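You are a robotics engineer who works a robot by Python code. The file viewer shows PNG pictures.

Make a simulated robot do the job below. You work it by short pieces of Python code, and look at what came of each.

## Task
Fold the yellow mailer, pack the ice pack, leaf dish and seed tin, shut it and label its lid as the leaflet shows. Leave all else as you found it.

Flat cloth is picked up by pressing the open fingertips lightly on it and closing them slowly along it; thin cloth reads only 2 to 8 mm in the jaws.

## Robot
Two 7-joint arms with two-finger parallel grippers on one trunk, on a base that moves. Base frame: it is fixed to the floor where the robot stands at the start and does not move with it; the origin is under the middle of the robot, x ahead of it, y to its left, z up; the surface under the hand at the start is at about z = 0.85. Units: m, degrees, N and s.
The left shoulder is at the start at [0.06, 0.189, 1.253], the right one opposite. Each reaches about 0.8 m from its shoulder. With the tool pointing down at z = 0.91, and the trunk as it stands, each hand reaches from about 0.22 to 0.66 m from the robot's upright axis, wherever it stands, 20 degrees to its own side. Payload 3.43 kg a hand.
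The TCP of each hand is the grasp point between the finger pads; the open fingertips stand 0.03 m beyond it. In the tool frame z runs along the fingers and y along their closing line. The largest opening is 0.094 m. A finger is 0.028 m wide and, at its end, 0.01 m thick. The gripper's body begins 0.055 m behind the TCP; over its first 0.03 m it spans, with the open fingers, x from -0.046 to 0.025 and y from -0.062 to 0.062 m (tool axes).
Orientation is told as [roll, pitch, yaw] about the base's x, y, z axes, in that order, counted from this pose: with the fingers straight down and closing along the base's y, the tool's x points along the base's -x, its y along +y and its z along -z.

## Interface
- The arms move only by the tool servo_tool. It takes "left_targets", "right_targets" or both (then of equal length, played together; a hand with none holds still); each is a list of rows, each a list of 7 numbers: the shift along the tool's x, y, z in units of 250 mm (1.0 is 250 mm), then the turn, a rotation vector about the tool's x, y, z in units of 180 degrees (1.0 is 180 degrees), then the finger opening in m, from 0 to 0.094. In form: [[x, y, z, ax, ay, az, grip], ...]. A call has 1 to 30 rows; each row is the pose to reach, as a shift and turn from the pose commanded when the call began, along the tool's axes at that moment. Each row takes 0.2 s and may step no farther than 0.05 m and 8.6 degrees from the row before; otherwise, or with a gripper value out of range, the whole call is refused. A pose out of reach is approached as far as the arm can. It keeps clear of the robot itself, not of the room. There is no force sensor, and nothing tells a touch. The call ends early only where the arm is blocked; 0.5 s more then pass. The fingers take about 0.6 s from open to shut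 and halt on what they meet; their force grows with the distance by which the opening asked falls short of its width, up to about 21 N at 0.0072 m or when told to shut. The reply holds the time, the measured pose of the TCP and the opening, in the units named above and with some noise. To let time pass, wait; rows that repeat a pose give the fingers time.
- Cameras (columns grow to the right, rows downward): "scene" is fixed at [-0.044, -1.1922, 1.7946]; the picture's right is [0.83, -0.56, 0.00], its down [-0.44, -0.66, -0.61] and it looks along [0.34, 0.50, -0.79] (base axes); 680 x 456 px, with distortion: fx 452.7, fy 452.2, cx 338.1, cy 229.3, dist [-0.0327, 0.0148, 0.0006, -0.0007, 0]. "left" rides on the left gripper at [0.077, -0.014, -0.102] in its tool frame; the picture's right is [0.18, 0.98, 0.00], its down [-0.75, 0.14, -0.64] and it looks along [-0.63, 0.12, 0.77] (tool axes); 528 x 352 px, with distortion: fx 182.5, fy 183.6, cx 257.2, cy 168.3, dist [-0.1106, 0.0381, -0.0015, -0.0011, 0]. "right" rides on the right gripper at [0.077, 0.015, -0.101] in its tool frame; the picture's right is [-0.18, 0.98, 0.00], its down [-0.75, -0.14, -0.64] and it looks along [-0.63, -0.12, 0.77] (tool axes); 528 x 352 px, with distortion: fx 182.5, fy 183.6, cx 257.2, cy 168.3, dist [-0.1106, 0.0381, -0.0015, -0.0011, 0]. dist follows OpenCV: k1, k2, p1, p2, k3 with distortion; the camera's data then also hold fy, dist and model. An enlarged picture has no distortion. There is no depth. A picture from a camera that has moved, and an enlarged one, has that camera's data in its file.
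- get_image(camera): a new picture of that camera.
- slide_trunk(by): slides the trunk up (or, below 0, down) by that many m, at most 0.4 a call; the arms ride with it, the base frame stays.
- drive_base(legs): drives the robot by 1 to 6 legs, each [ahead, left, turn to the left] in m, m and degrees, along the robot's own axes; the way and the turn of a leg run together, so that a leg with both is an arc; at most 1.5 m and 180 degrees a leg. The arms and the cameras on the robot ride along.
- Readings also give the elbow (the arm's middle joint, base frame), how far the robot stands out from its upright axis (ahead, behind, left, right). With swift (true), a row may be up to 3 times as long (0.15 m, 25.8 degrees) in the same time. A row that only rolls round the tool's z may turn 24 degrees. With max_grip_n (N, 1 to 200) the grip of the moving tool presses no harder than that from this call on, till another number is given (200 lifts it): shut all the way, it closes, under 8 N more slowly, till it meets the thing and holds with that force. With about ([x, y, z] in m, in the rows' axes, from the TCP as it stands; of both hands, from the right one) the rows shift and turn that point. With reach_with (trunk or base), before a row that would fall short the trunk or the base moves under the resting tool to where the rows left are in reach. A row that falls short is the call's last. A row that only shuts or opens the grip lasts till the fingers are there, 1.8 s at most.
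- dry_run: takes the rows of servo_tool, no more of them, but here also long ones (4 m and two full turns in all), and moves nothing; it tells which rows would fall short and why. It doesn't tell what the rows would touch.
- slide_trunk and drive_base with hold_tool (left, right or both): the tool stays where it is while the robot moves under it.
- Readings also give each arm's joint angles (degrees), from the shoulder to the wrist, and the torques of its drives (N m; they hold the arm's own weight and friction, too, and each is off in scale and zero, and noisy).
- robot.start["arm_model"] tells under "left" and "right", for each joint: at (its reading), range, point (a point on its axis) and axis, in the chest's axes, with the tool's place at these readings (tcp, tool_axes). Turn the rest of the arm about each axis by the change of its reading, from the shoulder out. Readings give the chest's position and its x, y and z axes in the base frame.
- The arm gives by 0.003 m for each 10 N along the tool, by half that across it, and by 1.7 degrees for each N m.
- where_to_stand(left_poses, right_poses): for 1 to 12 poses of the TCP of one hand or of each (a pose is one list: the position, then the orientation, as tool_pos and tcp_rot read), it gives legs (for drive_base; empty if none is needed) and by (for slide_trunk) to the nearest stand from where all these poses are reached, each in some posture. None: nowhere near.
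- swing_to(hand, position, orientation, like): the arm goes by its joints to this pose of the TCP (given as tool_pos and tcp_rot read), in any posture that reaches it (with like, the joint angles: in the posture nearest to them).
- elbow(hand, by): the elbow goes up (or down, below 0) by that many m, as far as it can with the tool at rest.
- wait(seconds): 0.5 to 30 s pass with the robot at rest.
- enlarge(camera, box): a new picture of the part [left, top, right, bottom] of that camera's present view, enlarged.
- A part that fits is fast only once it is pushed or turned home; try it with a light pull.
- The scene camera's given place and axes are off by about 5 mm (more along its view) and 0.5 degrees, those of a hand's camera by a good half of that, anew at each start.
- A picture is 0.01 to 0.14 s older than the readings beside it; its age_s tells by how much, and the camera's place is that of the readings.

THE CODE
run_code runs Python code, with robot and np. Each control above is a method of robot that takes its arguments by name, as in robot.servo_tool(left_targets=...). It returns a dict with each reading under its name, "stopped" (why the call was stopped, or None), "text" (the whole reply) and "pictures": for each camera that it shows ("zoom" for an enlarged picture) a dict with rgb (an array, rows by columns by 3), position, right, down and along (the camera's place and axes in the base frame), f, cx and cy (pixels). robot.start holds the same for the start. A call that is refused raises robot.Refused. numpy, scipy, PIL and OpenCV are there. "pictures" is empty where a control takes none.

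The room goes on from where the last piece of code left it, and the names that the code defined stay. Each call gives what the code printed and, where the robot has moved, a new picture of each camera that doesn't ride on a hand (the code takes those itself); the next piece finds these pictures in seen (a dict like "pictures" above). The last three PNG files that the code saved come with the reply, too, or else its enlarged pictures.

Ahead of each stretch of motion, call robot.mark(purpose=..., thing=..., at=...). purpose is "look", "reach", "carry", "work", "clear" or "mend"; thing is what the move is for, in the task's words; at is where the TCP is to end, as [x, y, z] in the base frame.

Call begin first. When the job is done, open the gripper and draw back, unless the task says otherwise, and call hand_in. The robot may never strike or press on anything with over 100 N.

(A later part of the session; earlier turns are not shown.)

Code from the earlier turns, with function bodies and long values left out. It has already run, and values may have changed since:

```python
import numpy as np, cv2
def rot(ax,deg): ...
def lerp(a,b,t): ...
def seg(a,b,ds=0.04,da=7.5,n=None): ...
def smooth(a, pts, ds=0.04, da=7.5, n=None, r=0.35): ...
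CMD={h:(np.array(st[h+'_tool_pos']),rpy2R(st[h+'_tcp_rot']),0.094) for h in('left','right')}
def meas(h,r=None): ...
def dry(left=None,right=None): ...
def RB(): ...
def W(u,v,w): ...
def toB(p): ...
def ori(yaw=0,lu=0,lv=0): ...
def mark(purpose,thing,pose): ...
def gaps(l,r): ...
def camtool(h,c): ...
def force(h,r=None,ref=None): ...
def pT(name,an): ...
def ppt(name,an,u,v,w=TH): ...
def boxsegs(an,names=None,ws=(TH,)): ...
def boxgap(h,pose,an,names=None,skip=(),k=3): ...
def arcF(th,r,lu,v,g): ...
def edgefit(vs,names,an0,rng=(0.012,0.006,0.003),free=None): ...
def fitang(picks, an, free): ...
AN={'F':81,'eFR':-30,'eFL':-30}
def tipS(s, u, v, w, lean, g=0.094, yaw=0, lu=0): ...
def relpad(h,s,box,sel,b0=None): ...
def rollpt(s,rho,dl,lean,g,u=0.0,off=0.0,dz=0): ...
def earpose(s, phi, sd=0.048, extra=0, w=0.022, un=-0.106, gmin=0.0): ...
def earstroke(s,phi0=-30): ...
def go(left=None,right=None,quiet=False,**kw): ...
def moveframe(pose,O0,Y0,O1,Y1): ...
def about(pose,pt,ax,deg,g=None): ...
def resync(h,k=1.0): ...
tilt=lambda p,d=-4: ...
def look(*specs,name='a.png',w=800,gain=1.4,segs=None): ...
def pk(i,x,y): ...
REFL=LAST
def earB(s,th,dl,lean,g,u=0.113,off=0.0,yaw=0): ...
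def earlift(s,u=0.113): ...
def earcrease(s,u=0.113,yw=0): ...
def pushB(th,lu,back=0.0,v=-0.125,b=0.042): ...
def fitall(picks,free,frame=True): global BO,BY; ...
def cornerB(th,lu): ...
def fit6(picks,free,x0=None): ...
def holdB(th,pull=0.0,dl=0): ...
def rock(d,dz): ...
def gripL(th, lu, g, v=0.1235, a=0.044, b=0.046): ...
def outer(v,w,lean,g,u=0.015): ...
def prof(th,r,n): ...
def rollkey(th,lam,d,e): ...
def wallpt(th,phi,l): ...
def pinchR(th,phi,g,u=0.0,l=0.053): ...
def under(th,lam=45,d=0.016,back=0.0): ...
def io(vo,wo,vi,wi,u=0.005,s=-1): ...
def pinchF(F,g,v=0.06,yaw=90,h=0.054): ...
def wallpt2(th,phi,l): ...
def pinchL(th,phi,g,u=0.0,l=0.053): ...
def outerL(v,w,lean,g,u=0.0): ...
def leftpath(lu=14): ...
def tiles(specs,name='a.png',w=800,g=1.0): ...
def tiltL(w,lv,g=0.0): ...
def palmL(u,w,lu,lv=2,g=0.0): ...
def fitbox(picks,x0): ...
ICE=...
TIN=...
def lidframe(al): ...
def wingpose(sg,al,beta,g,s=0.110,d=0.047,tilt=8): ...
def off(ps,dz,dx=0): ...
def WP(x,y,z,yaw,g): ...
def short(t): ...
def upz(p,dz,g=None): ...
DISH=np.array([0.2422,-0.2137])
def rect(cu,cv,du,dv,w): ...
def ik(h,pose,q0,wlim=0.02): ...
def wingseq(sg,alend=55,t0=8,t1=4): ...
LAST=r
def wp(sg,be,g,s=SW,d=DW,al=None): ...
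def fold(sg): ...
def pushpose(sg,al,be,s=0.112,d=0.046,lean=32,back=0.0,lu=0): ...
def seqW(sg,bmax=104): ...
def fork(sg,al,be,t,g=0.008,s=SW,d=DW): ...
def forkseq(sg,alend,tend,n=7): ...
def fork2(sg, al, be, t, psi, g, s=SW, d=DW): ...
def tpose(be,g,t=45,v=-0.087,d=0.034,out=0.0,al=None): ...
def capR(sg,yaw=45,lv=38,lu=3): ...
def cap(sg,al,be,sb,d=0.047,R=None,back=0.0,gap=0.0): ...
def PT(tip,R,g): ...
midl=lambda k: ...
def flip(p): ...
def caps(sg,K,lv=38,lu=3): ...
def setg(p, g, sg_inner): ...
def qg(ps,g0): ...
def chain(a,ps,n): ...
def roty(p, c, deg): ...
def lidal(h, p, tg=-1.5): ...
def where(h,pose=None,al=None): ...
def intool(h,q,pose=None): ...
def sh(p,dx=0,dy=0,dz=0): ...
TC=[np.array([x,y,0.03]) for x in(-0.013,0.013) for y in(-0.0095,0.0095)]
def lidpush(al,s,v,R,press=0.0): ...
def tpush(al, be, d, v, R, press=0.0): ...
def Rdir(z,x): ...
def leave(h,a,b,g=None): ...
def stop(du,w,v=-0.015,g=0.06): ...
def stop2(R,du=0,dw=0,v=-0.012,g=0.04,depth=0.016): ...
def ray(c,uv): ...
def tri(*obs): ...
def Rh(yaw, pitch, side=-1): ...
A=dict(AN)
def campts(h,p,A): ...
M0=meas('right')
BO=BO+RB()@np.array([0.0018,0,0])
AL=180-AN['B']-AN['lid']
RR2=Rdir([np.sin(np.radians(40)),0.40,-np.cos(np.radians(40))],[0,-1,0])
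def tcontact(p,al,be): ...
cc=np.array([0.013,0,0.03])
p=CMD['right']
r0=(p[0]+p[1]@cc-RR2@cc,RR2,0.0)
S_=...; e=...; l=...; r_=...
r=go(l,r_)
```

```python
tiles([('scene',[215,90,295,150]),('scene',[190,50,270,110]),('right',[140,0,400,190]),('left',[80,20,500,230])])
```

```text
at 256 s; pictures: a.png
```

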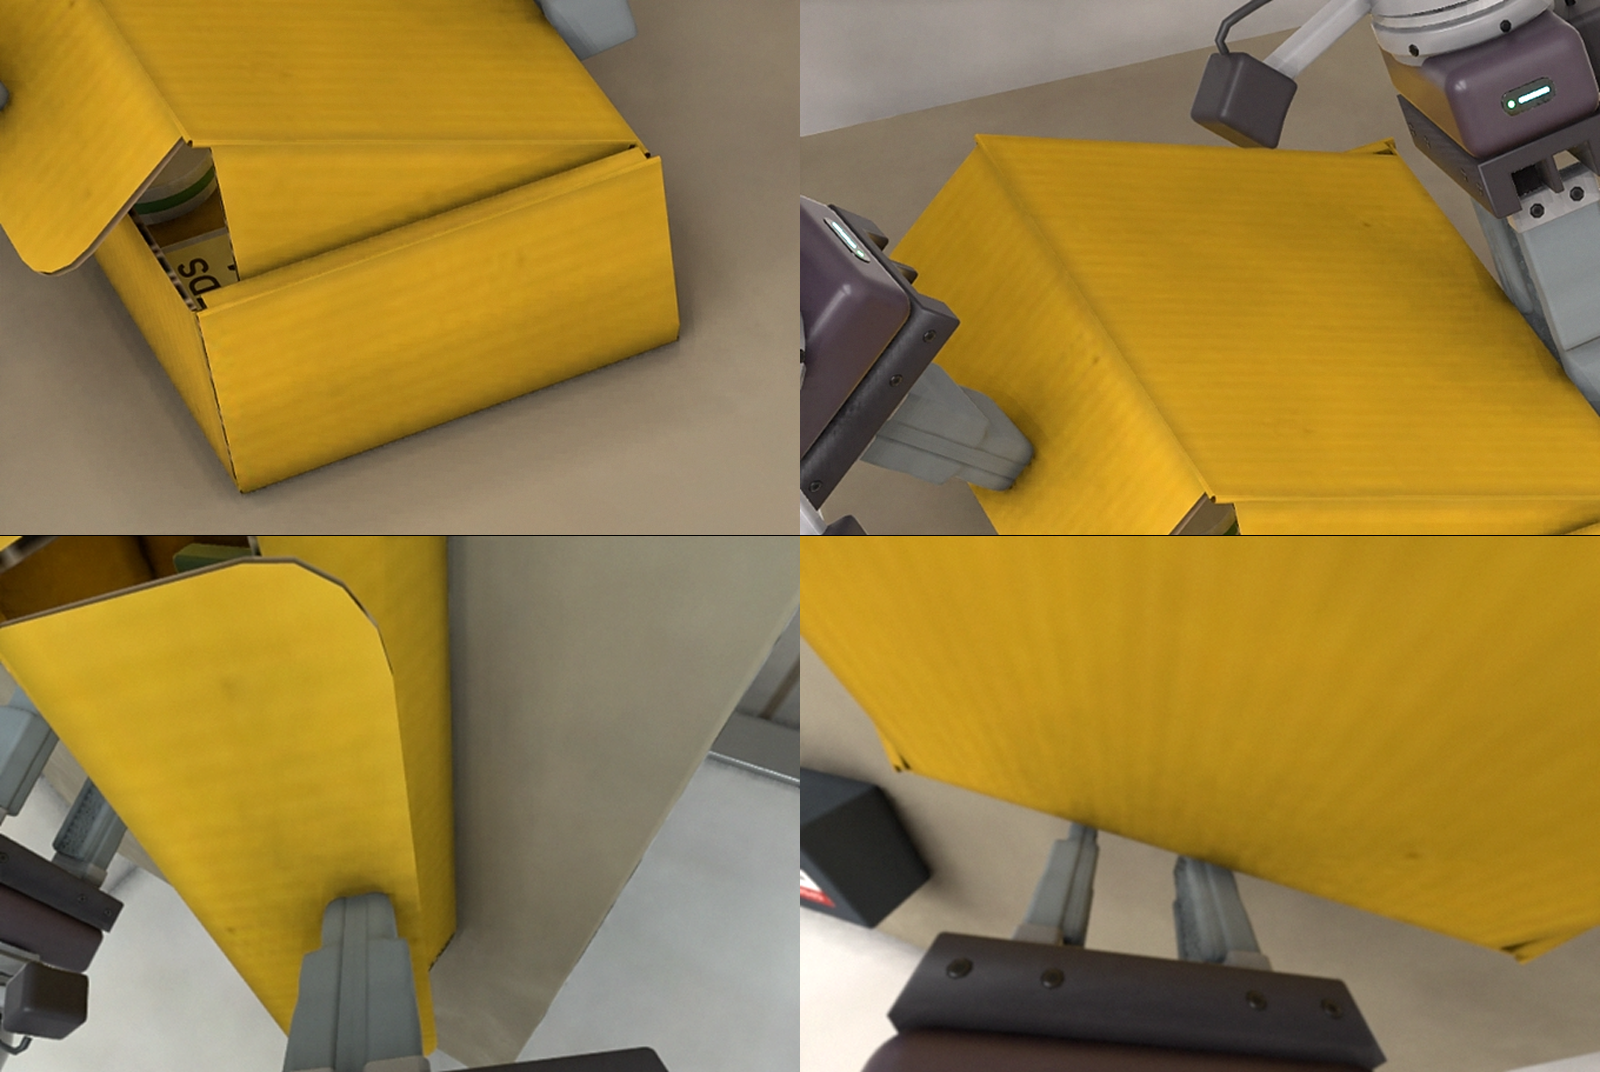

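```python
picks=[(*pk(0,242,493),'oR',(-0.0825,-0.1246)),(*pk(0,679,338),'oR',(0.0825,-0.1246)),(*pk(0,199,315),'oR',(-0.0825,-0.2028)),(*pk(0,661,158),'oR',(0.0825,-0.2028)),
(*pk(0,189,142),'lid',(0.3172,-0.1155)),(*pk(1,977,136),'lid',(0.3172,0.1155)),(*pk(1,1391,141),'oL',(0.0825,0.2028)),(*pk(0,634,146),'lid',(0.1585,-0.1155)),
(*pk(0,24,260),'T',(0.3883,-0.088)),(*pk(2,391,674),'T',(0.3883,-0.088)),(*pk(2,457,930),'F',(-0.082,0.1235)),
(*pk(3,1523,962),'oL',(0.0825,0.2028)),(*pk(3,895,770),'oR',(0.0825,-0.2028))]
fitall(picks,['lid','T'],frame=True)
AL=180-AN['B']-AN['lid']; print(AL,tcontact(CMD['right'],AL,AN['T']), boxgap('left',CMD['left'],AN,['B'],k=2))
tc=tcontact(CMD['right'],AL,AN['T']); iu=2; dc,nc,vc=tc[iu]
def tp2(al,be,d,v=None,R=None,n=None):
    R=RR2 if R is None else R
    H,es,en=lidframe(al); b=np.radians(be); ed=es*np.cos(b)+en*np.sin(b); ni=-es*np.sin(b)+en*np.cos(b)
    q=H+es*0.1587+ed*d+ni*(-0.0025 if n is None else n); q[1]=vc if v is None else v
    return (W(*q)-R@TC[iu],R,0.0)
K1=[(AL+0.3,67),(AL+0.8,74),(AL+2,81),(25,85),(28,87),(31,89),(33,91)]
r_=[tp2(a,b,dc) for a,b in K1]
print([toB(p[0]+p[1]@TC[iu]).round(3) for p in [CMD['right']]+r_]); t=dry(None,r_); print(t)
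if t.startswith('every'):
    mark('work','front flap of the lid',r_[-1])
    r=go(None,r_)
    AN['lid']=180-AN['B']-33; AN['T']=91
    look(('scene',[185,45,295,155]),('scene',[195,65,265,135]),('left',None),('right',[130,0,420,200]),segs=boxsegs(AN,['lid','T','F','oR']))
```

```text
frame [ 0.3648 -0.0534  0.8503] -4.48 {'lid': 66.3, 'T': 55.9} res mm [-2.2 -1.5 -1.6 -2.2 -2.2 -2.6 -2.8 -2.8 -0.   2.5 -2.9  0.9 -0.  -0.2
 -0.5  1.6 -3.1 -0.4 -2.2 -0.7 -2.2 -0.5 -7.6 -2.   0.7  2.3]
21.0 [(np.float64(0.0436), np.float64(-0.0089), np.float64(-0.0013)), (np.float64(0.0626), np.float64(-0.0073), np.float64(-0.001)), (np.float64(0.0431), np.float64(0.0004), np.float64(-0.0255)), (np.float64(0.062), np.float64(0.0021), np.float64(-0.0253))] [(-0.8, 'B', 'f-t')]
[array([-0.105, -0.026,  0.11 ]), array([-0.101, -0.025,  0.106]), array([-0.097, -0.025,  0.104]), array([-0.093, -0.026,  0.105]), array([-0.089, -0.025,  0.109]), array([-0.086, -0.025,  0.117]), array([-0.083, -0.026,  0.124]), array([-0.08 , -0.025,  0.129])]
every row is in reach
t 257.7 stopped None
  left [ 0.4582 -0.0699  0.9359] [-15.8, -7.0, -5.5] gap 0.039 | meas-cmd mm [ 1.8 -1.4 -1.7] deg 0.2 
     q [-21.5, 100.9, -2.9, 28.6, 19.4, 43.7, 2.0] tau [-0.44, -15.99, -10.48, -3.17, 0.36, 0.62, 0.07]
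  right [ 0.2541 -0.0693  0.9978] [-41.9, -16.5, 98.8] gap 0.0 | meas-cmd mm [-1.2 -0.3 -0.6] deg 0.2 
     q [-15.9, 62.1, 26.0, 120.5, -7.6, -72.8, -71.3] tau [0.99, -13.26, -7.13, -0.8, 0.04, -1.58, -0.02]
at 258 s; pictures: scene, a.png
```

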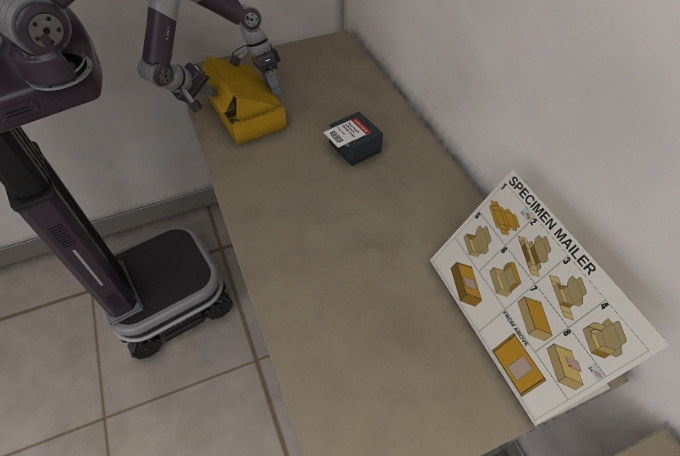

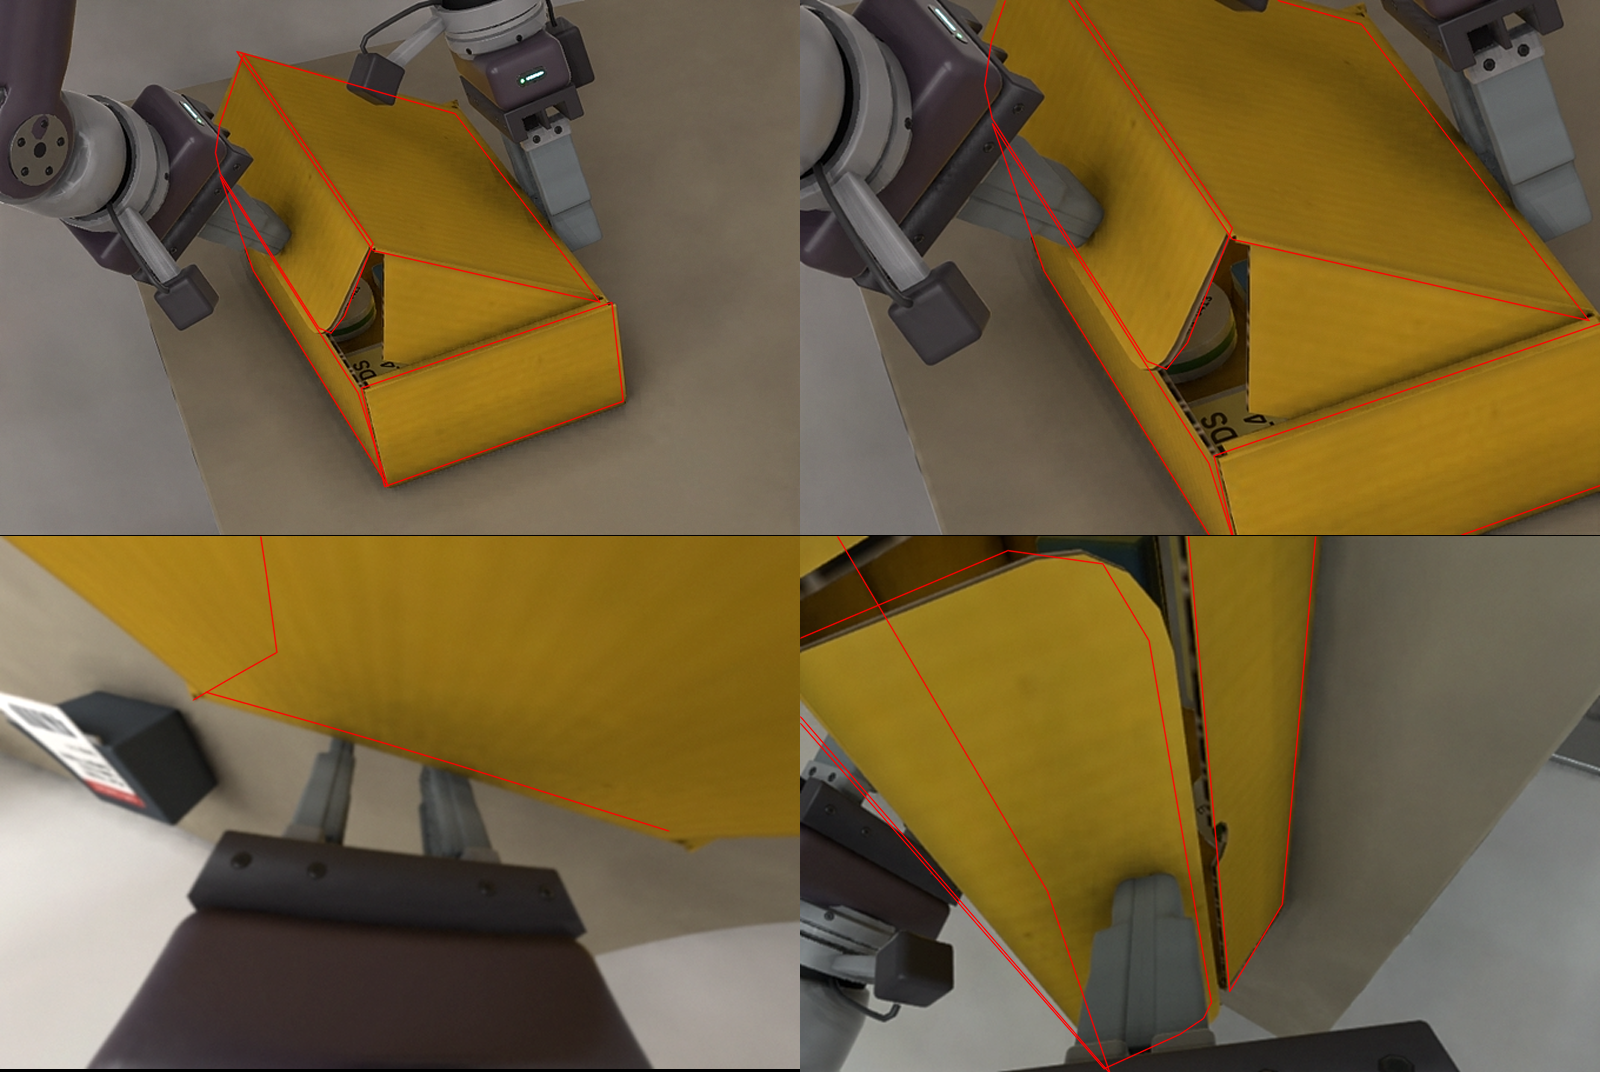

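```python
def RRx(le): return Rdir([np.sin(np.radians(le)),0.40,-np.cos(np.radians(le))],[0,-1,0])
K2=[(33,98,39),(32.5,105,37),(31,111,35),(28,112,33),(25,111,31),(22.5,109,29),(21,107.5,28)]
r_=[tp2(a,b,dc,R=RRx(le)) for a,b,le in K2]
for k,p in zip(K2,r_):
    A=dict(AN); A['lid']=180-A['B']-k[0]; A['T']=k[1]-3
    print(k,'tip',ppt('T',A,0.3883,0).round(4),boxgap('right',p,A,['F','T','lid'],k=3),gaps([CMD['left']],[p])[0].round(3))
t=dry(None,r_); print(t)
if t.startswith('every'):
    mark('work','front flap of the lid',r_[-1])
    r=go(None,r_)
    AN['lid']=180-AN['B']-21; AN['T']=104
    look(('scene',[185,45,295,155]),('scene',[205,80,265,135]),('left',None),('right',[130,0,420,200]),segs=boxsegs(AN,['lid','T','F','oR']))
```

```text
(33, 98, 39) tip [-0.0868  0.      0.1009] [(-0.1, 'T', 'f-t'), (33.4, 'lid', 'f-b'), (36.6, 'F', 'f+t')] 0.063
(32.5, 105, 37) tip [-0.0789  0.      0.0961] [(0.2, 'T', 'f-t'), (29.5, 'lid', 'f-b'), (33.4, 'F', 'f+t')] 0.061
(31, 111, 35) tip [-0.0722  0.      0.09  ] [(0.6, 'T', 'f-t'), (25.3, 'lid', 'f-b'), (28.8, 'F', 'f+t')] 0.059
(28, 112, 33) tip [-0.0714  0.      0.082 ] [(0.7, 'T', 'f-t'), (21.4, 'F', 'f+t'), (22.1, 'lid', 'f-b')] 0.057
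(25, 111, 31) tip [-0.0726  0.      0.0742] [(0.5, 'T', 'f-t'), (14.5, 'F', 'f+t'), (19.9, 'lid', 'f-b')] 0.056
(22.5, 109, 29) tip [-0.0748  0.      0.0678] [(0.3, 'T', 'f-t'), (9.0, 'F', 'f+t'), (18.4, 'lid', 'f-b')] 0.055
(21, 107.5, 28) tip [-0.0763  0.      0.064 ] [(0.3, 'T', 'f-t'), (6.4, 'F', 'f+t'), (17.8, 'lid', 'f-b')] 0.055
every row is in reach
t 259.5 stopped None
  left [ 0.4592 -0.0701  0.9362] [-15.8, -7.0, -5.5] gap 0.0391 | meas-cmd mm [ 2.8 -1.6 -1.4] deg 0.2 
     q [-21.5, 100.8, -2.8, 28.6, 19.4, 43.7, 2.1] tau [-0.49, -15.18, -10.28, -3.38, 0.3, 0.68, 0.1]
  right [ 0.2635 -0.0714  0.9668] [-29.6, -19.2, 95.9] gap 0.0 | meas-cmd mm [-1.1 -1.2  0.2] deg 0.3 
     q [-11.7, 64.3, 20.7, 115.4, -16.7, -54.1, -65.1] tau [0.93, -13.17, -7.45, -1.53, 0.11, -1.32, 0.03]
at 259 s; pictures: scene, a.png
```

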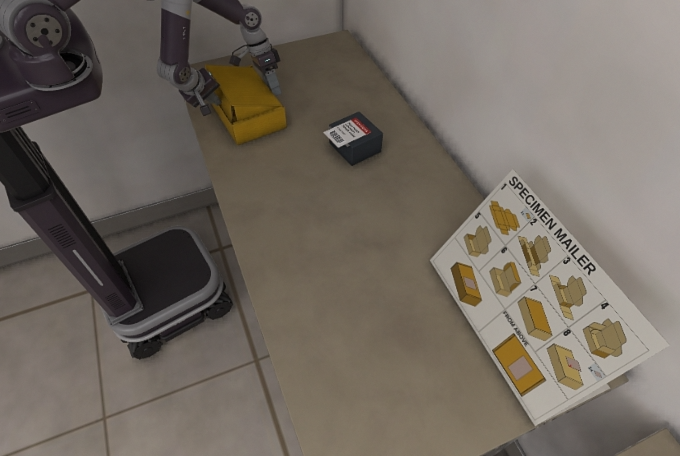

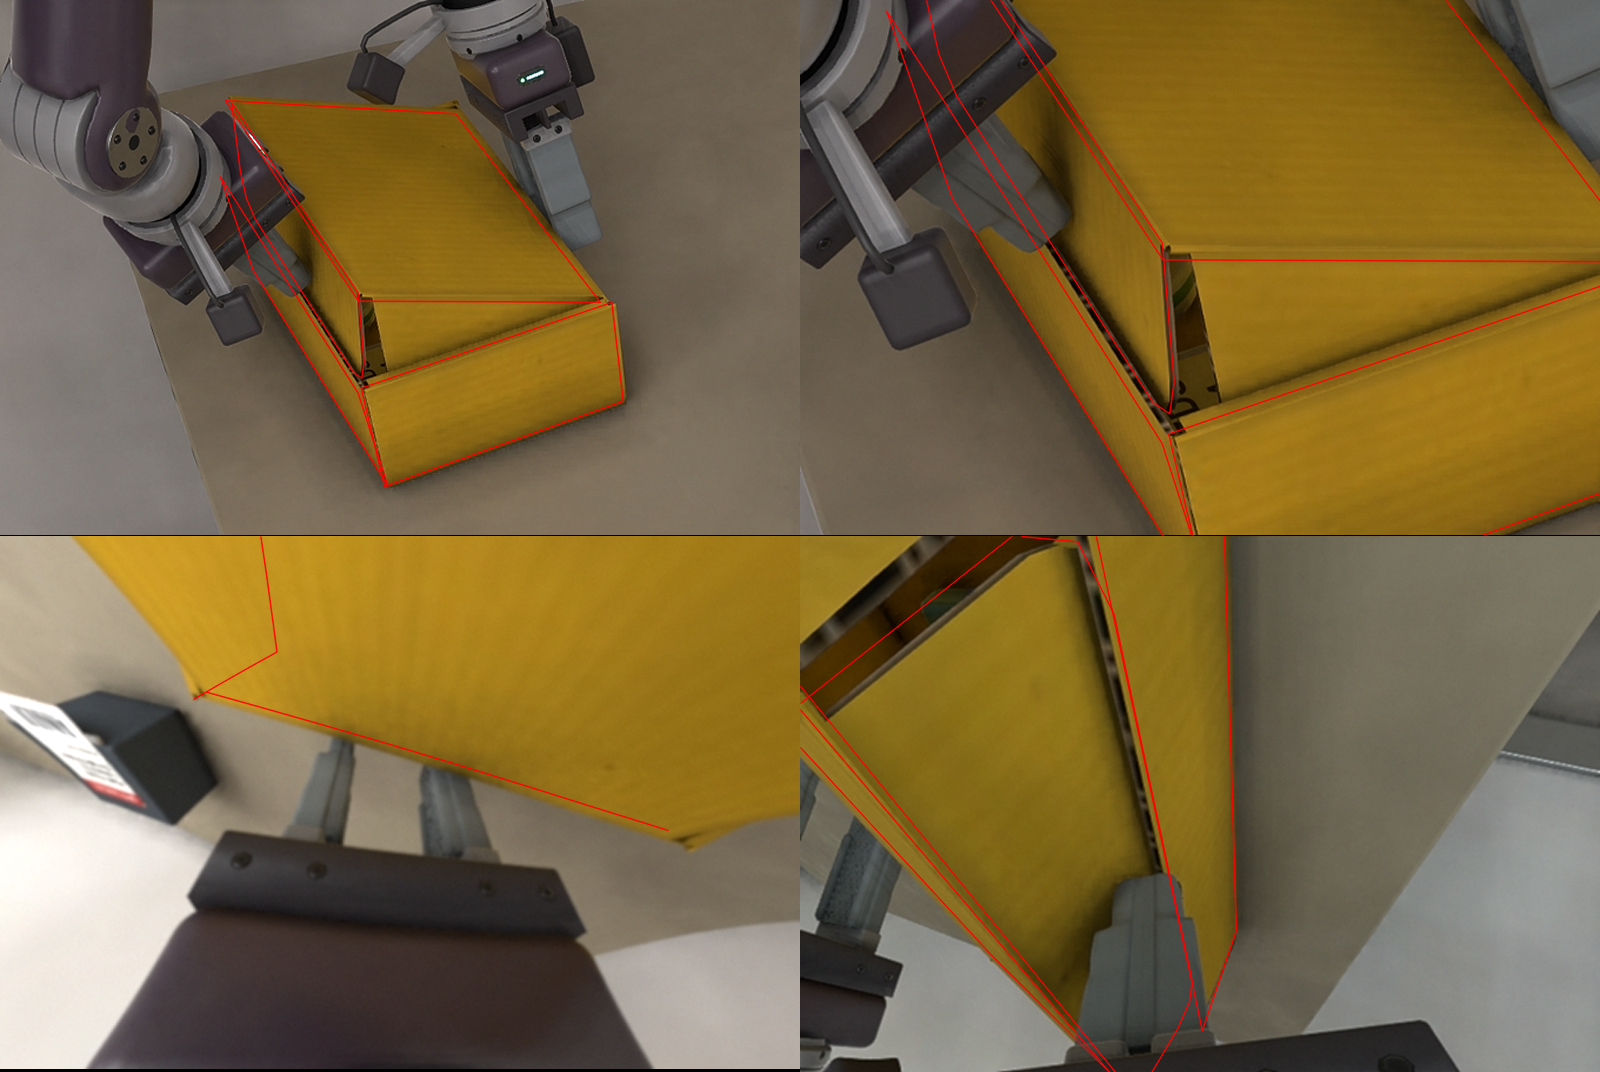

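```python
LN=np.array([0.478,-0.3755,0.922])   # middle of the label's near edge
def pickpose(psi,back=0.0,g=0.03,dz=0,ov=0.018):
    R=Rh(psi,0); tip=LN+np.array([ov-0.014*np.sin(np.radians(psi)),-0.0,dz]); return (tip-R[:,2]*(0.03+back),R,g)
def carry(pp,tilt,dw=0,du=0):
    # hand pose that puts the label's far edge on its place, tilted far end down
    far=LN+np.array([0.114,0,0]); Q=RB()@rot('y',tilt); tgt=W(0.057+du,-0.0194,0.081+dw)
    return (tgt+Q@(pp[0]-far),Q@pp[1],0.0)
p0=CMD['right']
for psi in(0,12,22,32):
    pp=pickpose(psi); pl=carry(pp,8)
    rr=[sh(p0,-0.02),sh(p0,-0.03,-0.08,0.02),pickpose(psi,0.07,dz=0.01),pp,sh(pp,-0.02,0,0.03),carry(pp,4,0.05),pl,(pl[0]-pl[1][:,2]*0.04,pl[1],0.02),sh((pl[0]-pl[1][:,2]*0.06,pl[1],0.02),0,-0.1,0.05)]
    print(psi,dry(None,rr)[:260])
    q=np.array(LAST['right_joint angles'])
    for p in rr[2:7]:
        o=ik('right',p,q); q=np.array(o[0]); print('    ',np.round(q),round(o[1],1))
```

```text
0 every row is in reach
     [ 36. 108.  10.  59. -36. -88. -88.] 0.0
     [ 30. 119.   3.  38. -31. -72. -80.] 0.0
     [ 31. 105.  13.  52. -32. -81. -84.] 0.0
     [ -40.   78.   46.   76.   45. -100.  -76.] 0.0
     [-40.  82.  50.  65.  44. -93. -79.] 0.0
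12 right hand would fall short: row 4 (row 4: the arm would meet the robot's body; short by 0.035 m and 0.0 degrees; another posture of the arm reaches the last pose; with reach_with the robot looks for a place from which the rows are in reach)
     [ 43. 113.   4.  49. -56. -83. -79.] 0.0
     [ 35. 137. -12.  20. -53. -66. -62.] 1.4
     [ 37. 154. -26.   2. -61. -63. -48.] 10.4
     [ -29.   68.   70.   59.   21. -102.  -83.] 0.0
     [-28.  74.  70.  49.  20. -95. -83.] 0.0
22 right hand would fall short: row 3, 4 (row 3: the arm would meet the robot's body; short by 0.006 m and 1.0 degrees; another posture of the arm reaches the last pose; with reach_with the robot looks for a place from which the rows are in reach)
     [ 47. 127.  -5.  28. -72. -80. -61.] 0.0
     [ 38. 134. -12.  20. -65. -68. -56.] 16.1
     [ 40. 144. -17.   4. -71. -70. -44.] 0.0
     [ -16.   68.   71.   59.   -2. -104.  -89.] 0.0
     [-16.  74.  72.  48.  -2. -97. -87.] 0.0
32 right hand would fall short: row 3, 4, 5 (row 3: the arm is stretched; short by 0.03 m and 6.0 degrees; another posture of the arm reaches the last pose; with reach_with the robot looks for a place from which the rows are in reach)
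     [ 49. 133. -12.  20. -82. -79. -50.] 20.7
     [ 40. 132. -12.  20. -75. -70. -51.] 33.1
     [ 42. 131. -12.  20. -78. -77. -49.] 12.5
     [  -3.   71.   65.   63.  -25. -104.  -96.] 0.0
     [ -3.  76.  69.  50. -25. -97. -92.] 0.0
at 259 s; pictures: scene
```

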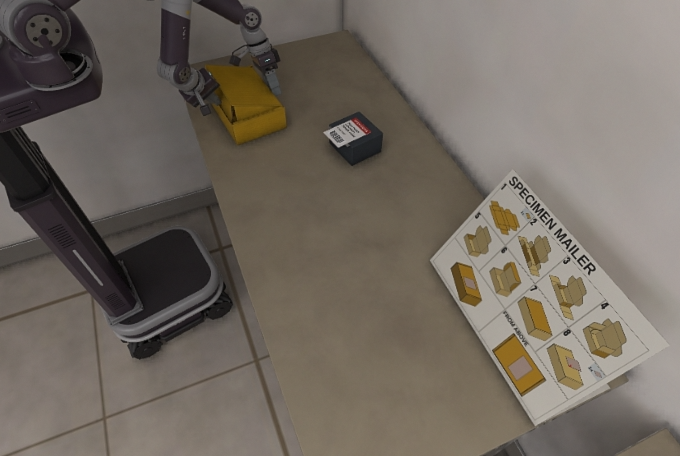

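```python
RLp=ori(0,10,-10)
def lp(u,v,w,R=None,g=0.0):
    R=RLp if R is None else R; Rb=RB().T@R
    c=min((Rb@(t+np.array([0,np.sign(t[1])*g/2,0])) for t in TC),key=lambda q:q[2]); c0=Rb@np.array([0,0,0.03])
    return (W(u-c0[0],v-c0[1],w-c[2]),R,g)
for dz in(0.06,0.1,0.14):
  for psi in(0,15,25):
    pp=pickpose(psi); pl=carry(pp,8)
    rr=[sh(p0,-0.02),sh(p0,-0.03,-0.08,0.02),pickpose(psi,0.07,dz=0.01),pp,sh(pp,-0.02,0,0.03),carry(pp,4,0.05),pl,pl,(pl[0]-pl[1][:,2]*0.035,pl[1],0.02),sh((pl[0]-pl[1][:,2]*0.05,pl[1],0.02),0,-0.1,0.05)]
    RLl=ori(0,12,-25)
    ll=[S_(0.005,0.05),lp(-0.06,0.02,0.15),lp(-0.06,0.02,0.08),lp(-0.05,0.03,0.11),lp(0,0.06,0.13,RLl),lp(0.02,0.06,0.13,RLl),lp(0.03,0.02,0.12,RLl),lp(0.035,-0.019,0.082,RLl),lp(0.035,-0.019,0.082,RLl),lp(0.035,-0.019,0.082,RLl)]
    print(dz,psi,dry([sh(p,0,0,dz) for p in ll],[sh(p,0,0,dz) for p in rr])[:330],gaps(ll[6:],rr[6:]))
```

```text
0.06 0 every row is in reach (np.float64(0.0332), 'cam', 1)
0.06 15 every row is in reach (np.float64(0.0434), 'cam', 1)
0.06 25 every row is in reach (np.float64(0.0518), 'cam', 1)
0.1 0 right hand would fall short: row 10 (row 10: the arm would meet the robot's body; short by 0.016 m and 0.0 degrees; the last pose is in reach with the trunk moved by 0.05 m; with reach_with the robot looks for a place from which the rows are in reach) (np.float64(0.0332), 'cam', 1)
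0.1 15 right hand would fall short: row 10 (row 10: the arm would meet the robot's body; short by 0.018 m and 0.0 degrees; the last pose is in reach with the trunk moved by 0.05 m; with reach_with the robot looks for a place from which the rows are in reach) (np.float64(0.0434), 'cam', 1)
0.1 25 every row is in reach (np.float64(0.0518), 'cam', 1)
0.14 0 right hand would fall short: row 10 (row 10: the arm would meet the robot's body; short by 0.088 m and 0.0 degrees; the last pose is in reach with the trunk moved by -0.15 m; with reach_with the robot looks for a place from which the rows are in reach) (np.float64(0.0332), 'cam', 1)
0.14 15 right hand would fall short: row 10 (row 10: the arm would meet the robot's body; short by 0.085 m and 0.0 degrees; the last pose is in reach with the trunk moved by -0.15 m; with reach_with the robot looks for a place from which the rows are in reach) (np.float64(0.0434), 'cam', 1)
0.14 25 right hand would fall short: row 10 (row 10: the arm would meet the robot's body; short by 0.053 m and 0.0 degrees; another posture of the arm reaches the last pose; with reach_with the robot looks for a place from which the rows are in reach) (np.float64(0.0518), 'cam', 1)
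at 259 s; pictures: scene
```

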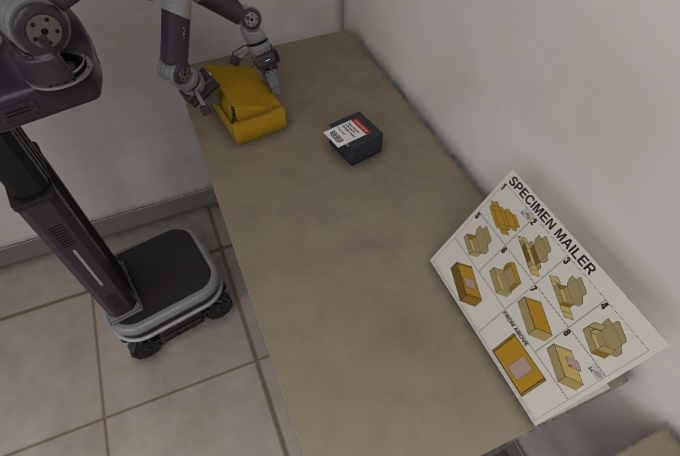

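```python
PSI=20; DZ=0.065
AL=22; AN['lid']=180-AN['B']-AL; AN['T']=101
VP=0.012; RLp=ori(0,8,-10)
a1=S_(0.004,0.028,-0.008,0.035)
l=smooth(CMD['left'],[a1,lp(0.055,0.0,0.125,g=0.015),lp(-0.015,VP,0.152),lidpush(AL,0.136,VP,RLp,-0.012)],n=8)
l+=[lidpush(a,0.137,VP,RLp,pr) for a,pr in((AL,0),(17,0),(12,0),(7,0),(3,0),(0.5,0),(0,0.002),(0,0.004))]
p0=CMD['right']; eu=RB()[:,0]; ev=RB()[:,1]
b1=(p0[0]-eu*0.007-np.array([0,0,0.001]),p0[1],0.0); b2=(p0[0]-eu*0.018+np.array([0,0,0.004]),p0[1],0.0)
pre=sh(pickpose(PSI,0.065,g=0.03),0,0,DZ)
m1=lerp(b2,pre,0.25); m1=(p0[0]-eu*0.04-ev*0.085+np.array([0,0,0.02]),m1[1],0.0)
m2=lerp(b2,pre,0.6); m2=(p0[0]+eu*0.0-ev*0.21+np.array([0,0,0.025]),m2[1],0.02)
r_=[b1,b2]+smooth(b2,[m1,m2,pre],n=len(l)-2)
print(len(l),len(r_)); t=dry(l,r_); print(t)
for i,(a,b) in enumerate(zip(l,r_)): print(i,boxgap('left',a,AN,['lid','B'],k=1) if i<9 else '',boxgap('right',b,AN,['lid','T','F','oR','wR'],k=1),gaps([a],[b])[0].round(3))
```

```text
16 16
every row is in reach
0 [(2.9, 'B', 'f-t')] [(3.2, 'T', 'f-t')] 0.066
1 [(6.9, 'lid', 'f+t')] [(13.8, 'T', 'f-t')] 0.072
2 [(17.9, 'lid', 'f+t')] [(17.4, 'T', 'f-t')] 0.068
3 [(25.9, 'lid', 'f+t')] [(24.5, 'T', 'f-t')] 0.082
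4 [(27.8, 'lid', 'f+t')] [(29.1, 'T', 'f-t')] 0.104
5 [(27.3, 'lid', 'f+t')] [(31.0, 'T', 'f-t')] 0.128
6 [(22.5, 'lid', 'f+t')] [(34.5, 'lid', 'f-t')] 0.153
7 [(11.8, 'lid', 'f+t')] [(55.7, 'lid', 'f-t')] 0.173
8 [(1.3, 'lid', 'f+t')] [(78.9, 'oR', 'f+t')] 0.19
9  [(101.2, 'oR', 'f+t')] 0.209
10  [(120.9, 'oR', 'f+t')] 0.226
11  [(138.8, 'oR', 'f+t')] 0.244
12  [(156.7, 'oR', 'f+t')] 0.263
13  [(174.7, 'oR', 'f+t')] 0.282
14  [(192.8, 'oR', 'f+t')] 0.301
15  [(201.9, 'oR', 'f+t')] 0.311
at 259 s; pictures: scene
```

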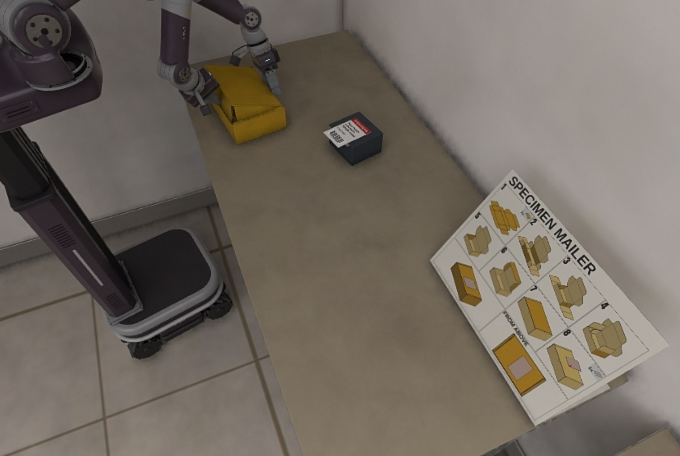

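```python
mark('reach','lid of the yellow mailer',l[8])
r=go(l[:9],r_[:9])
look(('scene',[195,50,300,155]),('scene',[205,80,265,135]),('left',None),('right',None),segs=boxsegs(AN,['lid','T','F','oR']))
```

```text
t 261.8 stopped None
  left [ 0.326  -0.0352  1.0128] [-9.7, -8.0, -4.5] gap 0.0 | meas-cmd mm [-0.7 -2.  -0.8] deg 0.3 
     q [-26.6, 56.0, 17.4, 87.7, 37.9, 9.9, -15.5] tau [0.19, -13.85, -10.07, -1.92, 0.03, -0.14, 0.13]
  right [ 0.2504 -0.2677  0.9892] [-65.0, -9.9, 106.7] gap 0.0179 | meas-cmd mm [-0.4 -0.6 -1.5] deg 0.1 
     q [45.2, 73.2, 30.6, 103.2, -58.6, -78.1, -104.4] tau [-0.24, -11.76, -4.36, 0.96, -0.45, -1.29, 0.06]
at 262 s; pictures: scene, a.png
```

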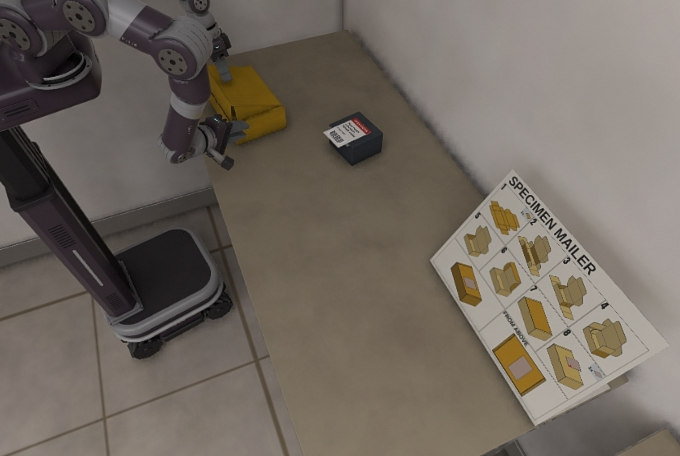

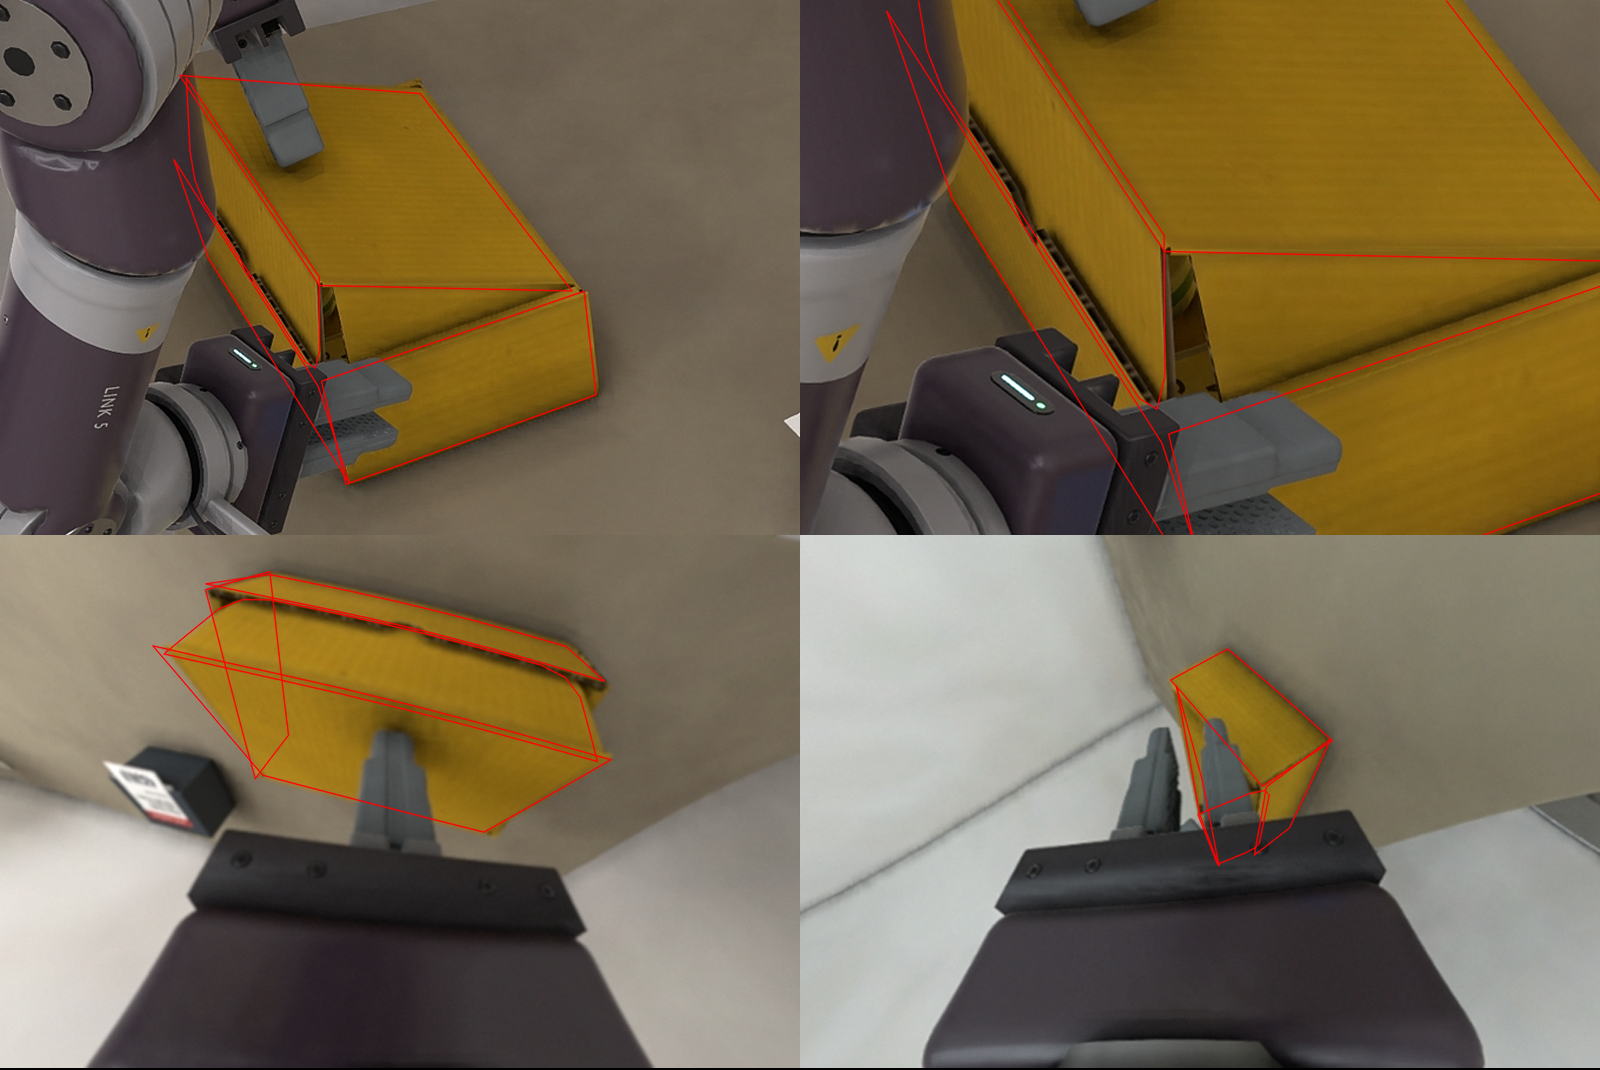

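```python
mark('work','lid of the yellow mailer',l[-1])
r=go(l[9:],r_[9:])
print(force('left',ref=REFL))
AN['lid']=180-AN['B']; AN['T']=90
look(('scene',[195,50,300,155]),('scene',[205,80,285,150]),('left',[60,0,460,220]),('right',None),segs=boxsegs(AN,['lid','F','oR']))
```

```text
t 264.5 stopped None
  left [ 0.3171 -0.0348  0.97  ] [-10.1, -8.0, -4.5] gap 0.0 | meas-cmd mm [ 0.9 -2.5 11.6] deg 0.1 
     q [-26.8, 57.8, 28.4, 76.8, 48.4, 8.6, -25.9] tau [0.58, -1.84, 0.17, 2.03, -0.11, -0.11, 0.02]
  right [ 0.4022 -0.4089  0.9856] [-90.2, -0.4, 110.1] gap 0.0291 | meas-cmd mm [ 0.3 -0.9 -1.4] deg 0.5 
     q [45.8, 102.9, 7.5, 52.7, -66.7, -83.3, -74.3] tau [-0.03, -15.01, -8.21, -3.06, 0.25, -1.42, 0.05]
[-2.4  0.9 32. ]
at 265 s; pictures: scene, a.png
```

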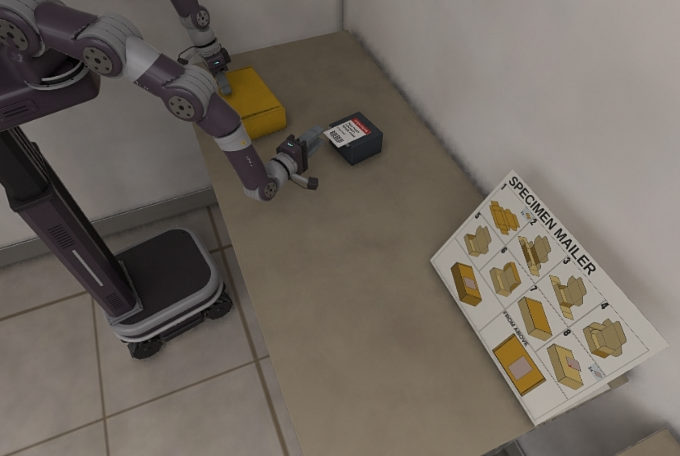

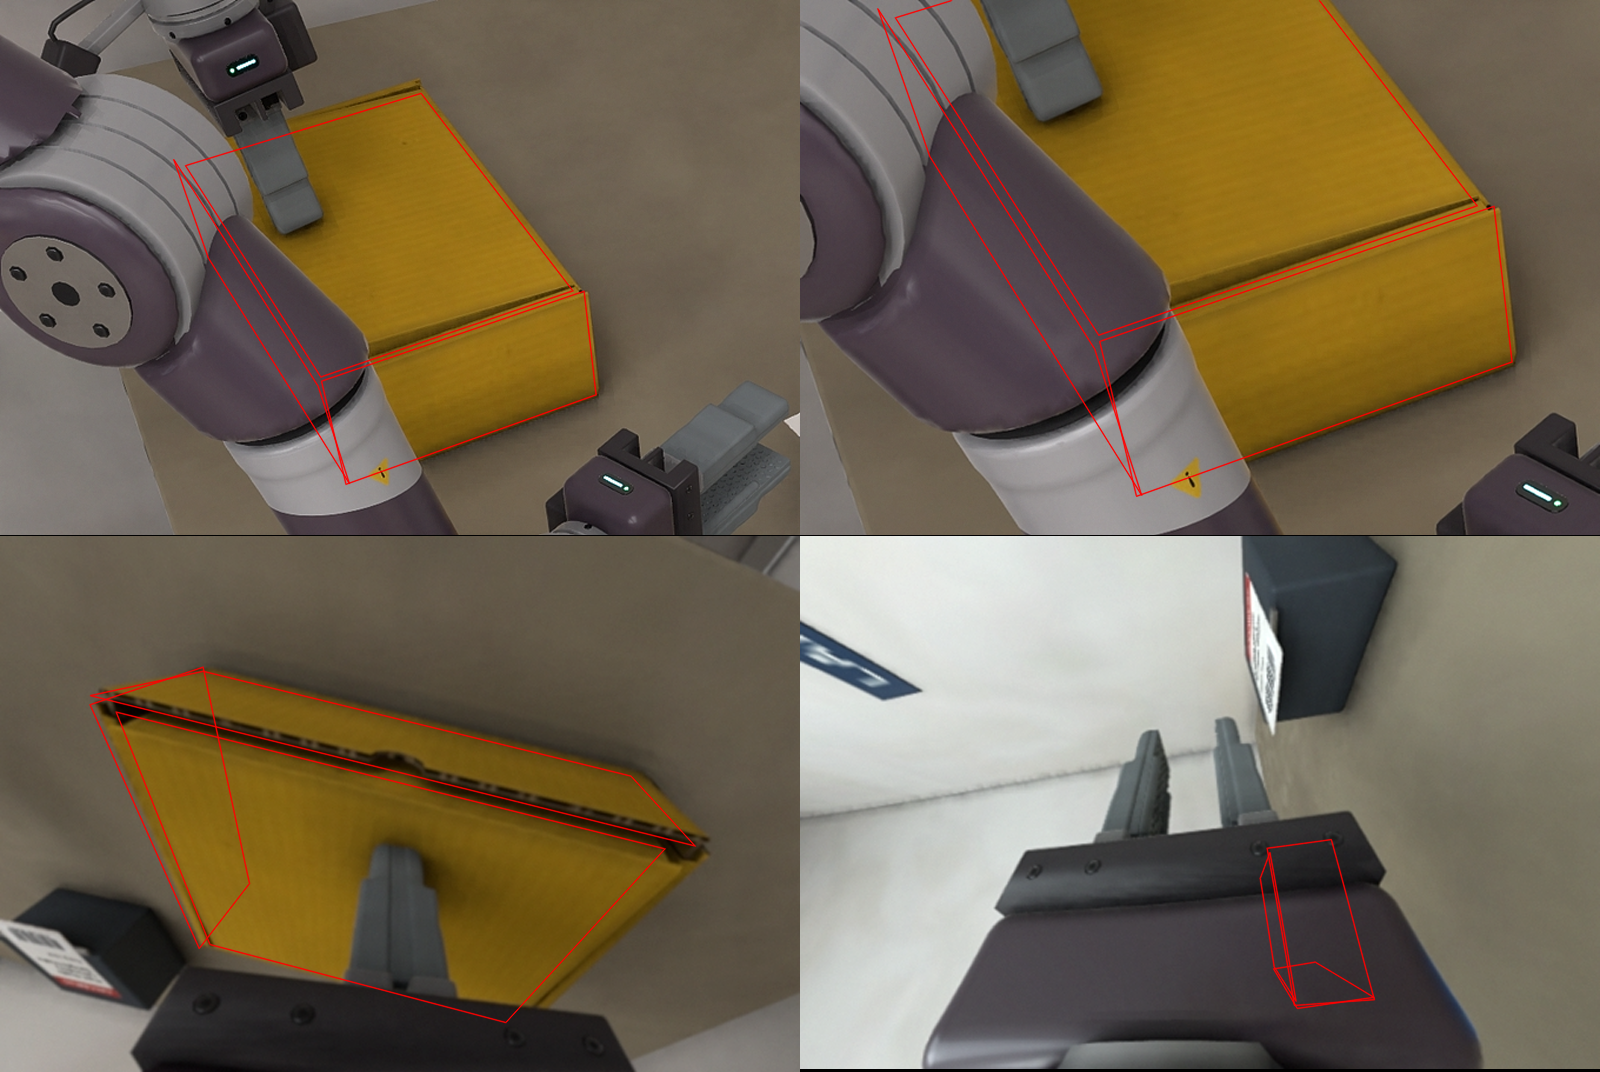

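```python
m=meas('left'); print([toB(m[0]+m[1]@t).round(4) for t in TC]); f=robot.get_image(camera='left')['pictures']['left']; ct=camtool('left',f); print((ct[0]-m[0])*1000)
print(ICE,TIN,DISH)
tiles([('left',[90,50,200,130]),('left',[360,90,470,170]),('left',[210,70,320,150]),('scene',[235,95,295,145])])
```

```text
[array([-0.0323,  0.0002,  0.0939]), array([-0.0318,  0.0189,  0.0906]), array([-0.058 ,  0.0002,  0.0903]), array([-0.0575,  0.0189,  0.087 ])]
[ 0.11688268  2.28777061 -0.29863647]
[ 0.33357841 -0.39849367 -6.34838537  0.05677017  0.13738046  0.01253022] [ 2.01072745e-01 -3.40802290e-01 -3.38533158e+01  4.68991176e-02
  7.40190143e-02  1.29169467e-02] [ 0.2422 -0.2137]
at 265 s; pictures: a.png
```

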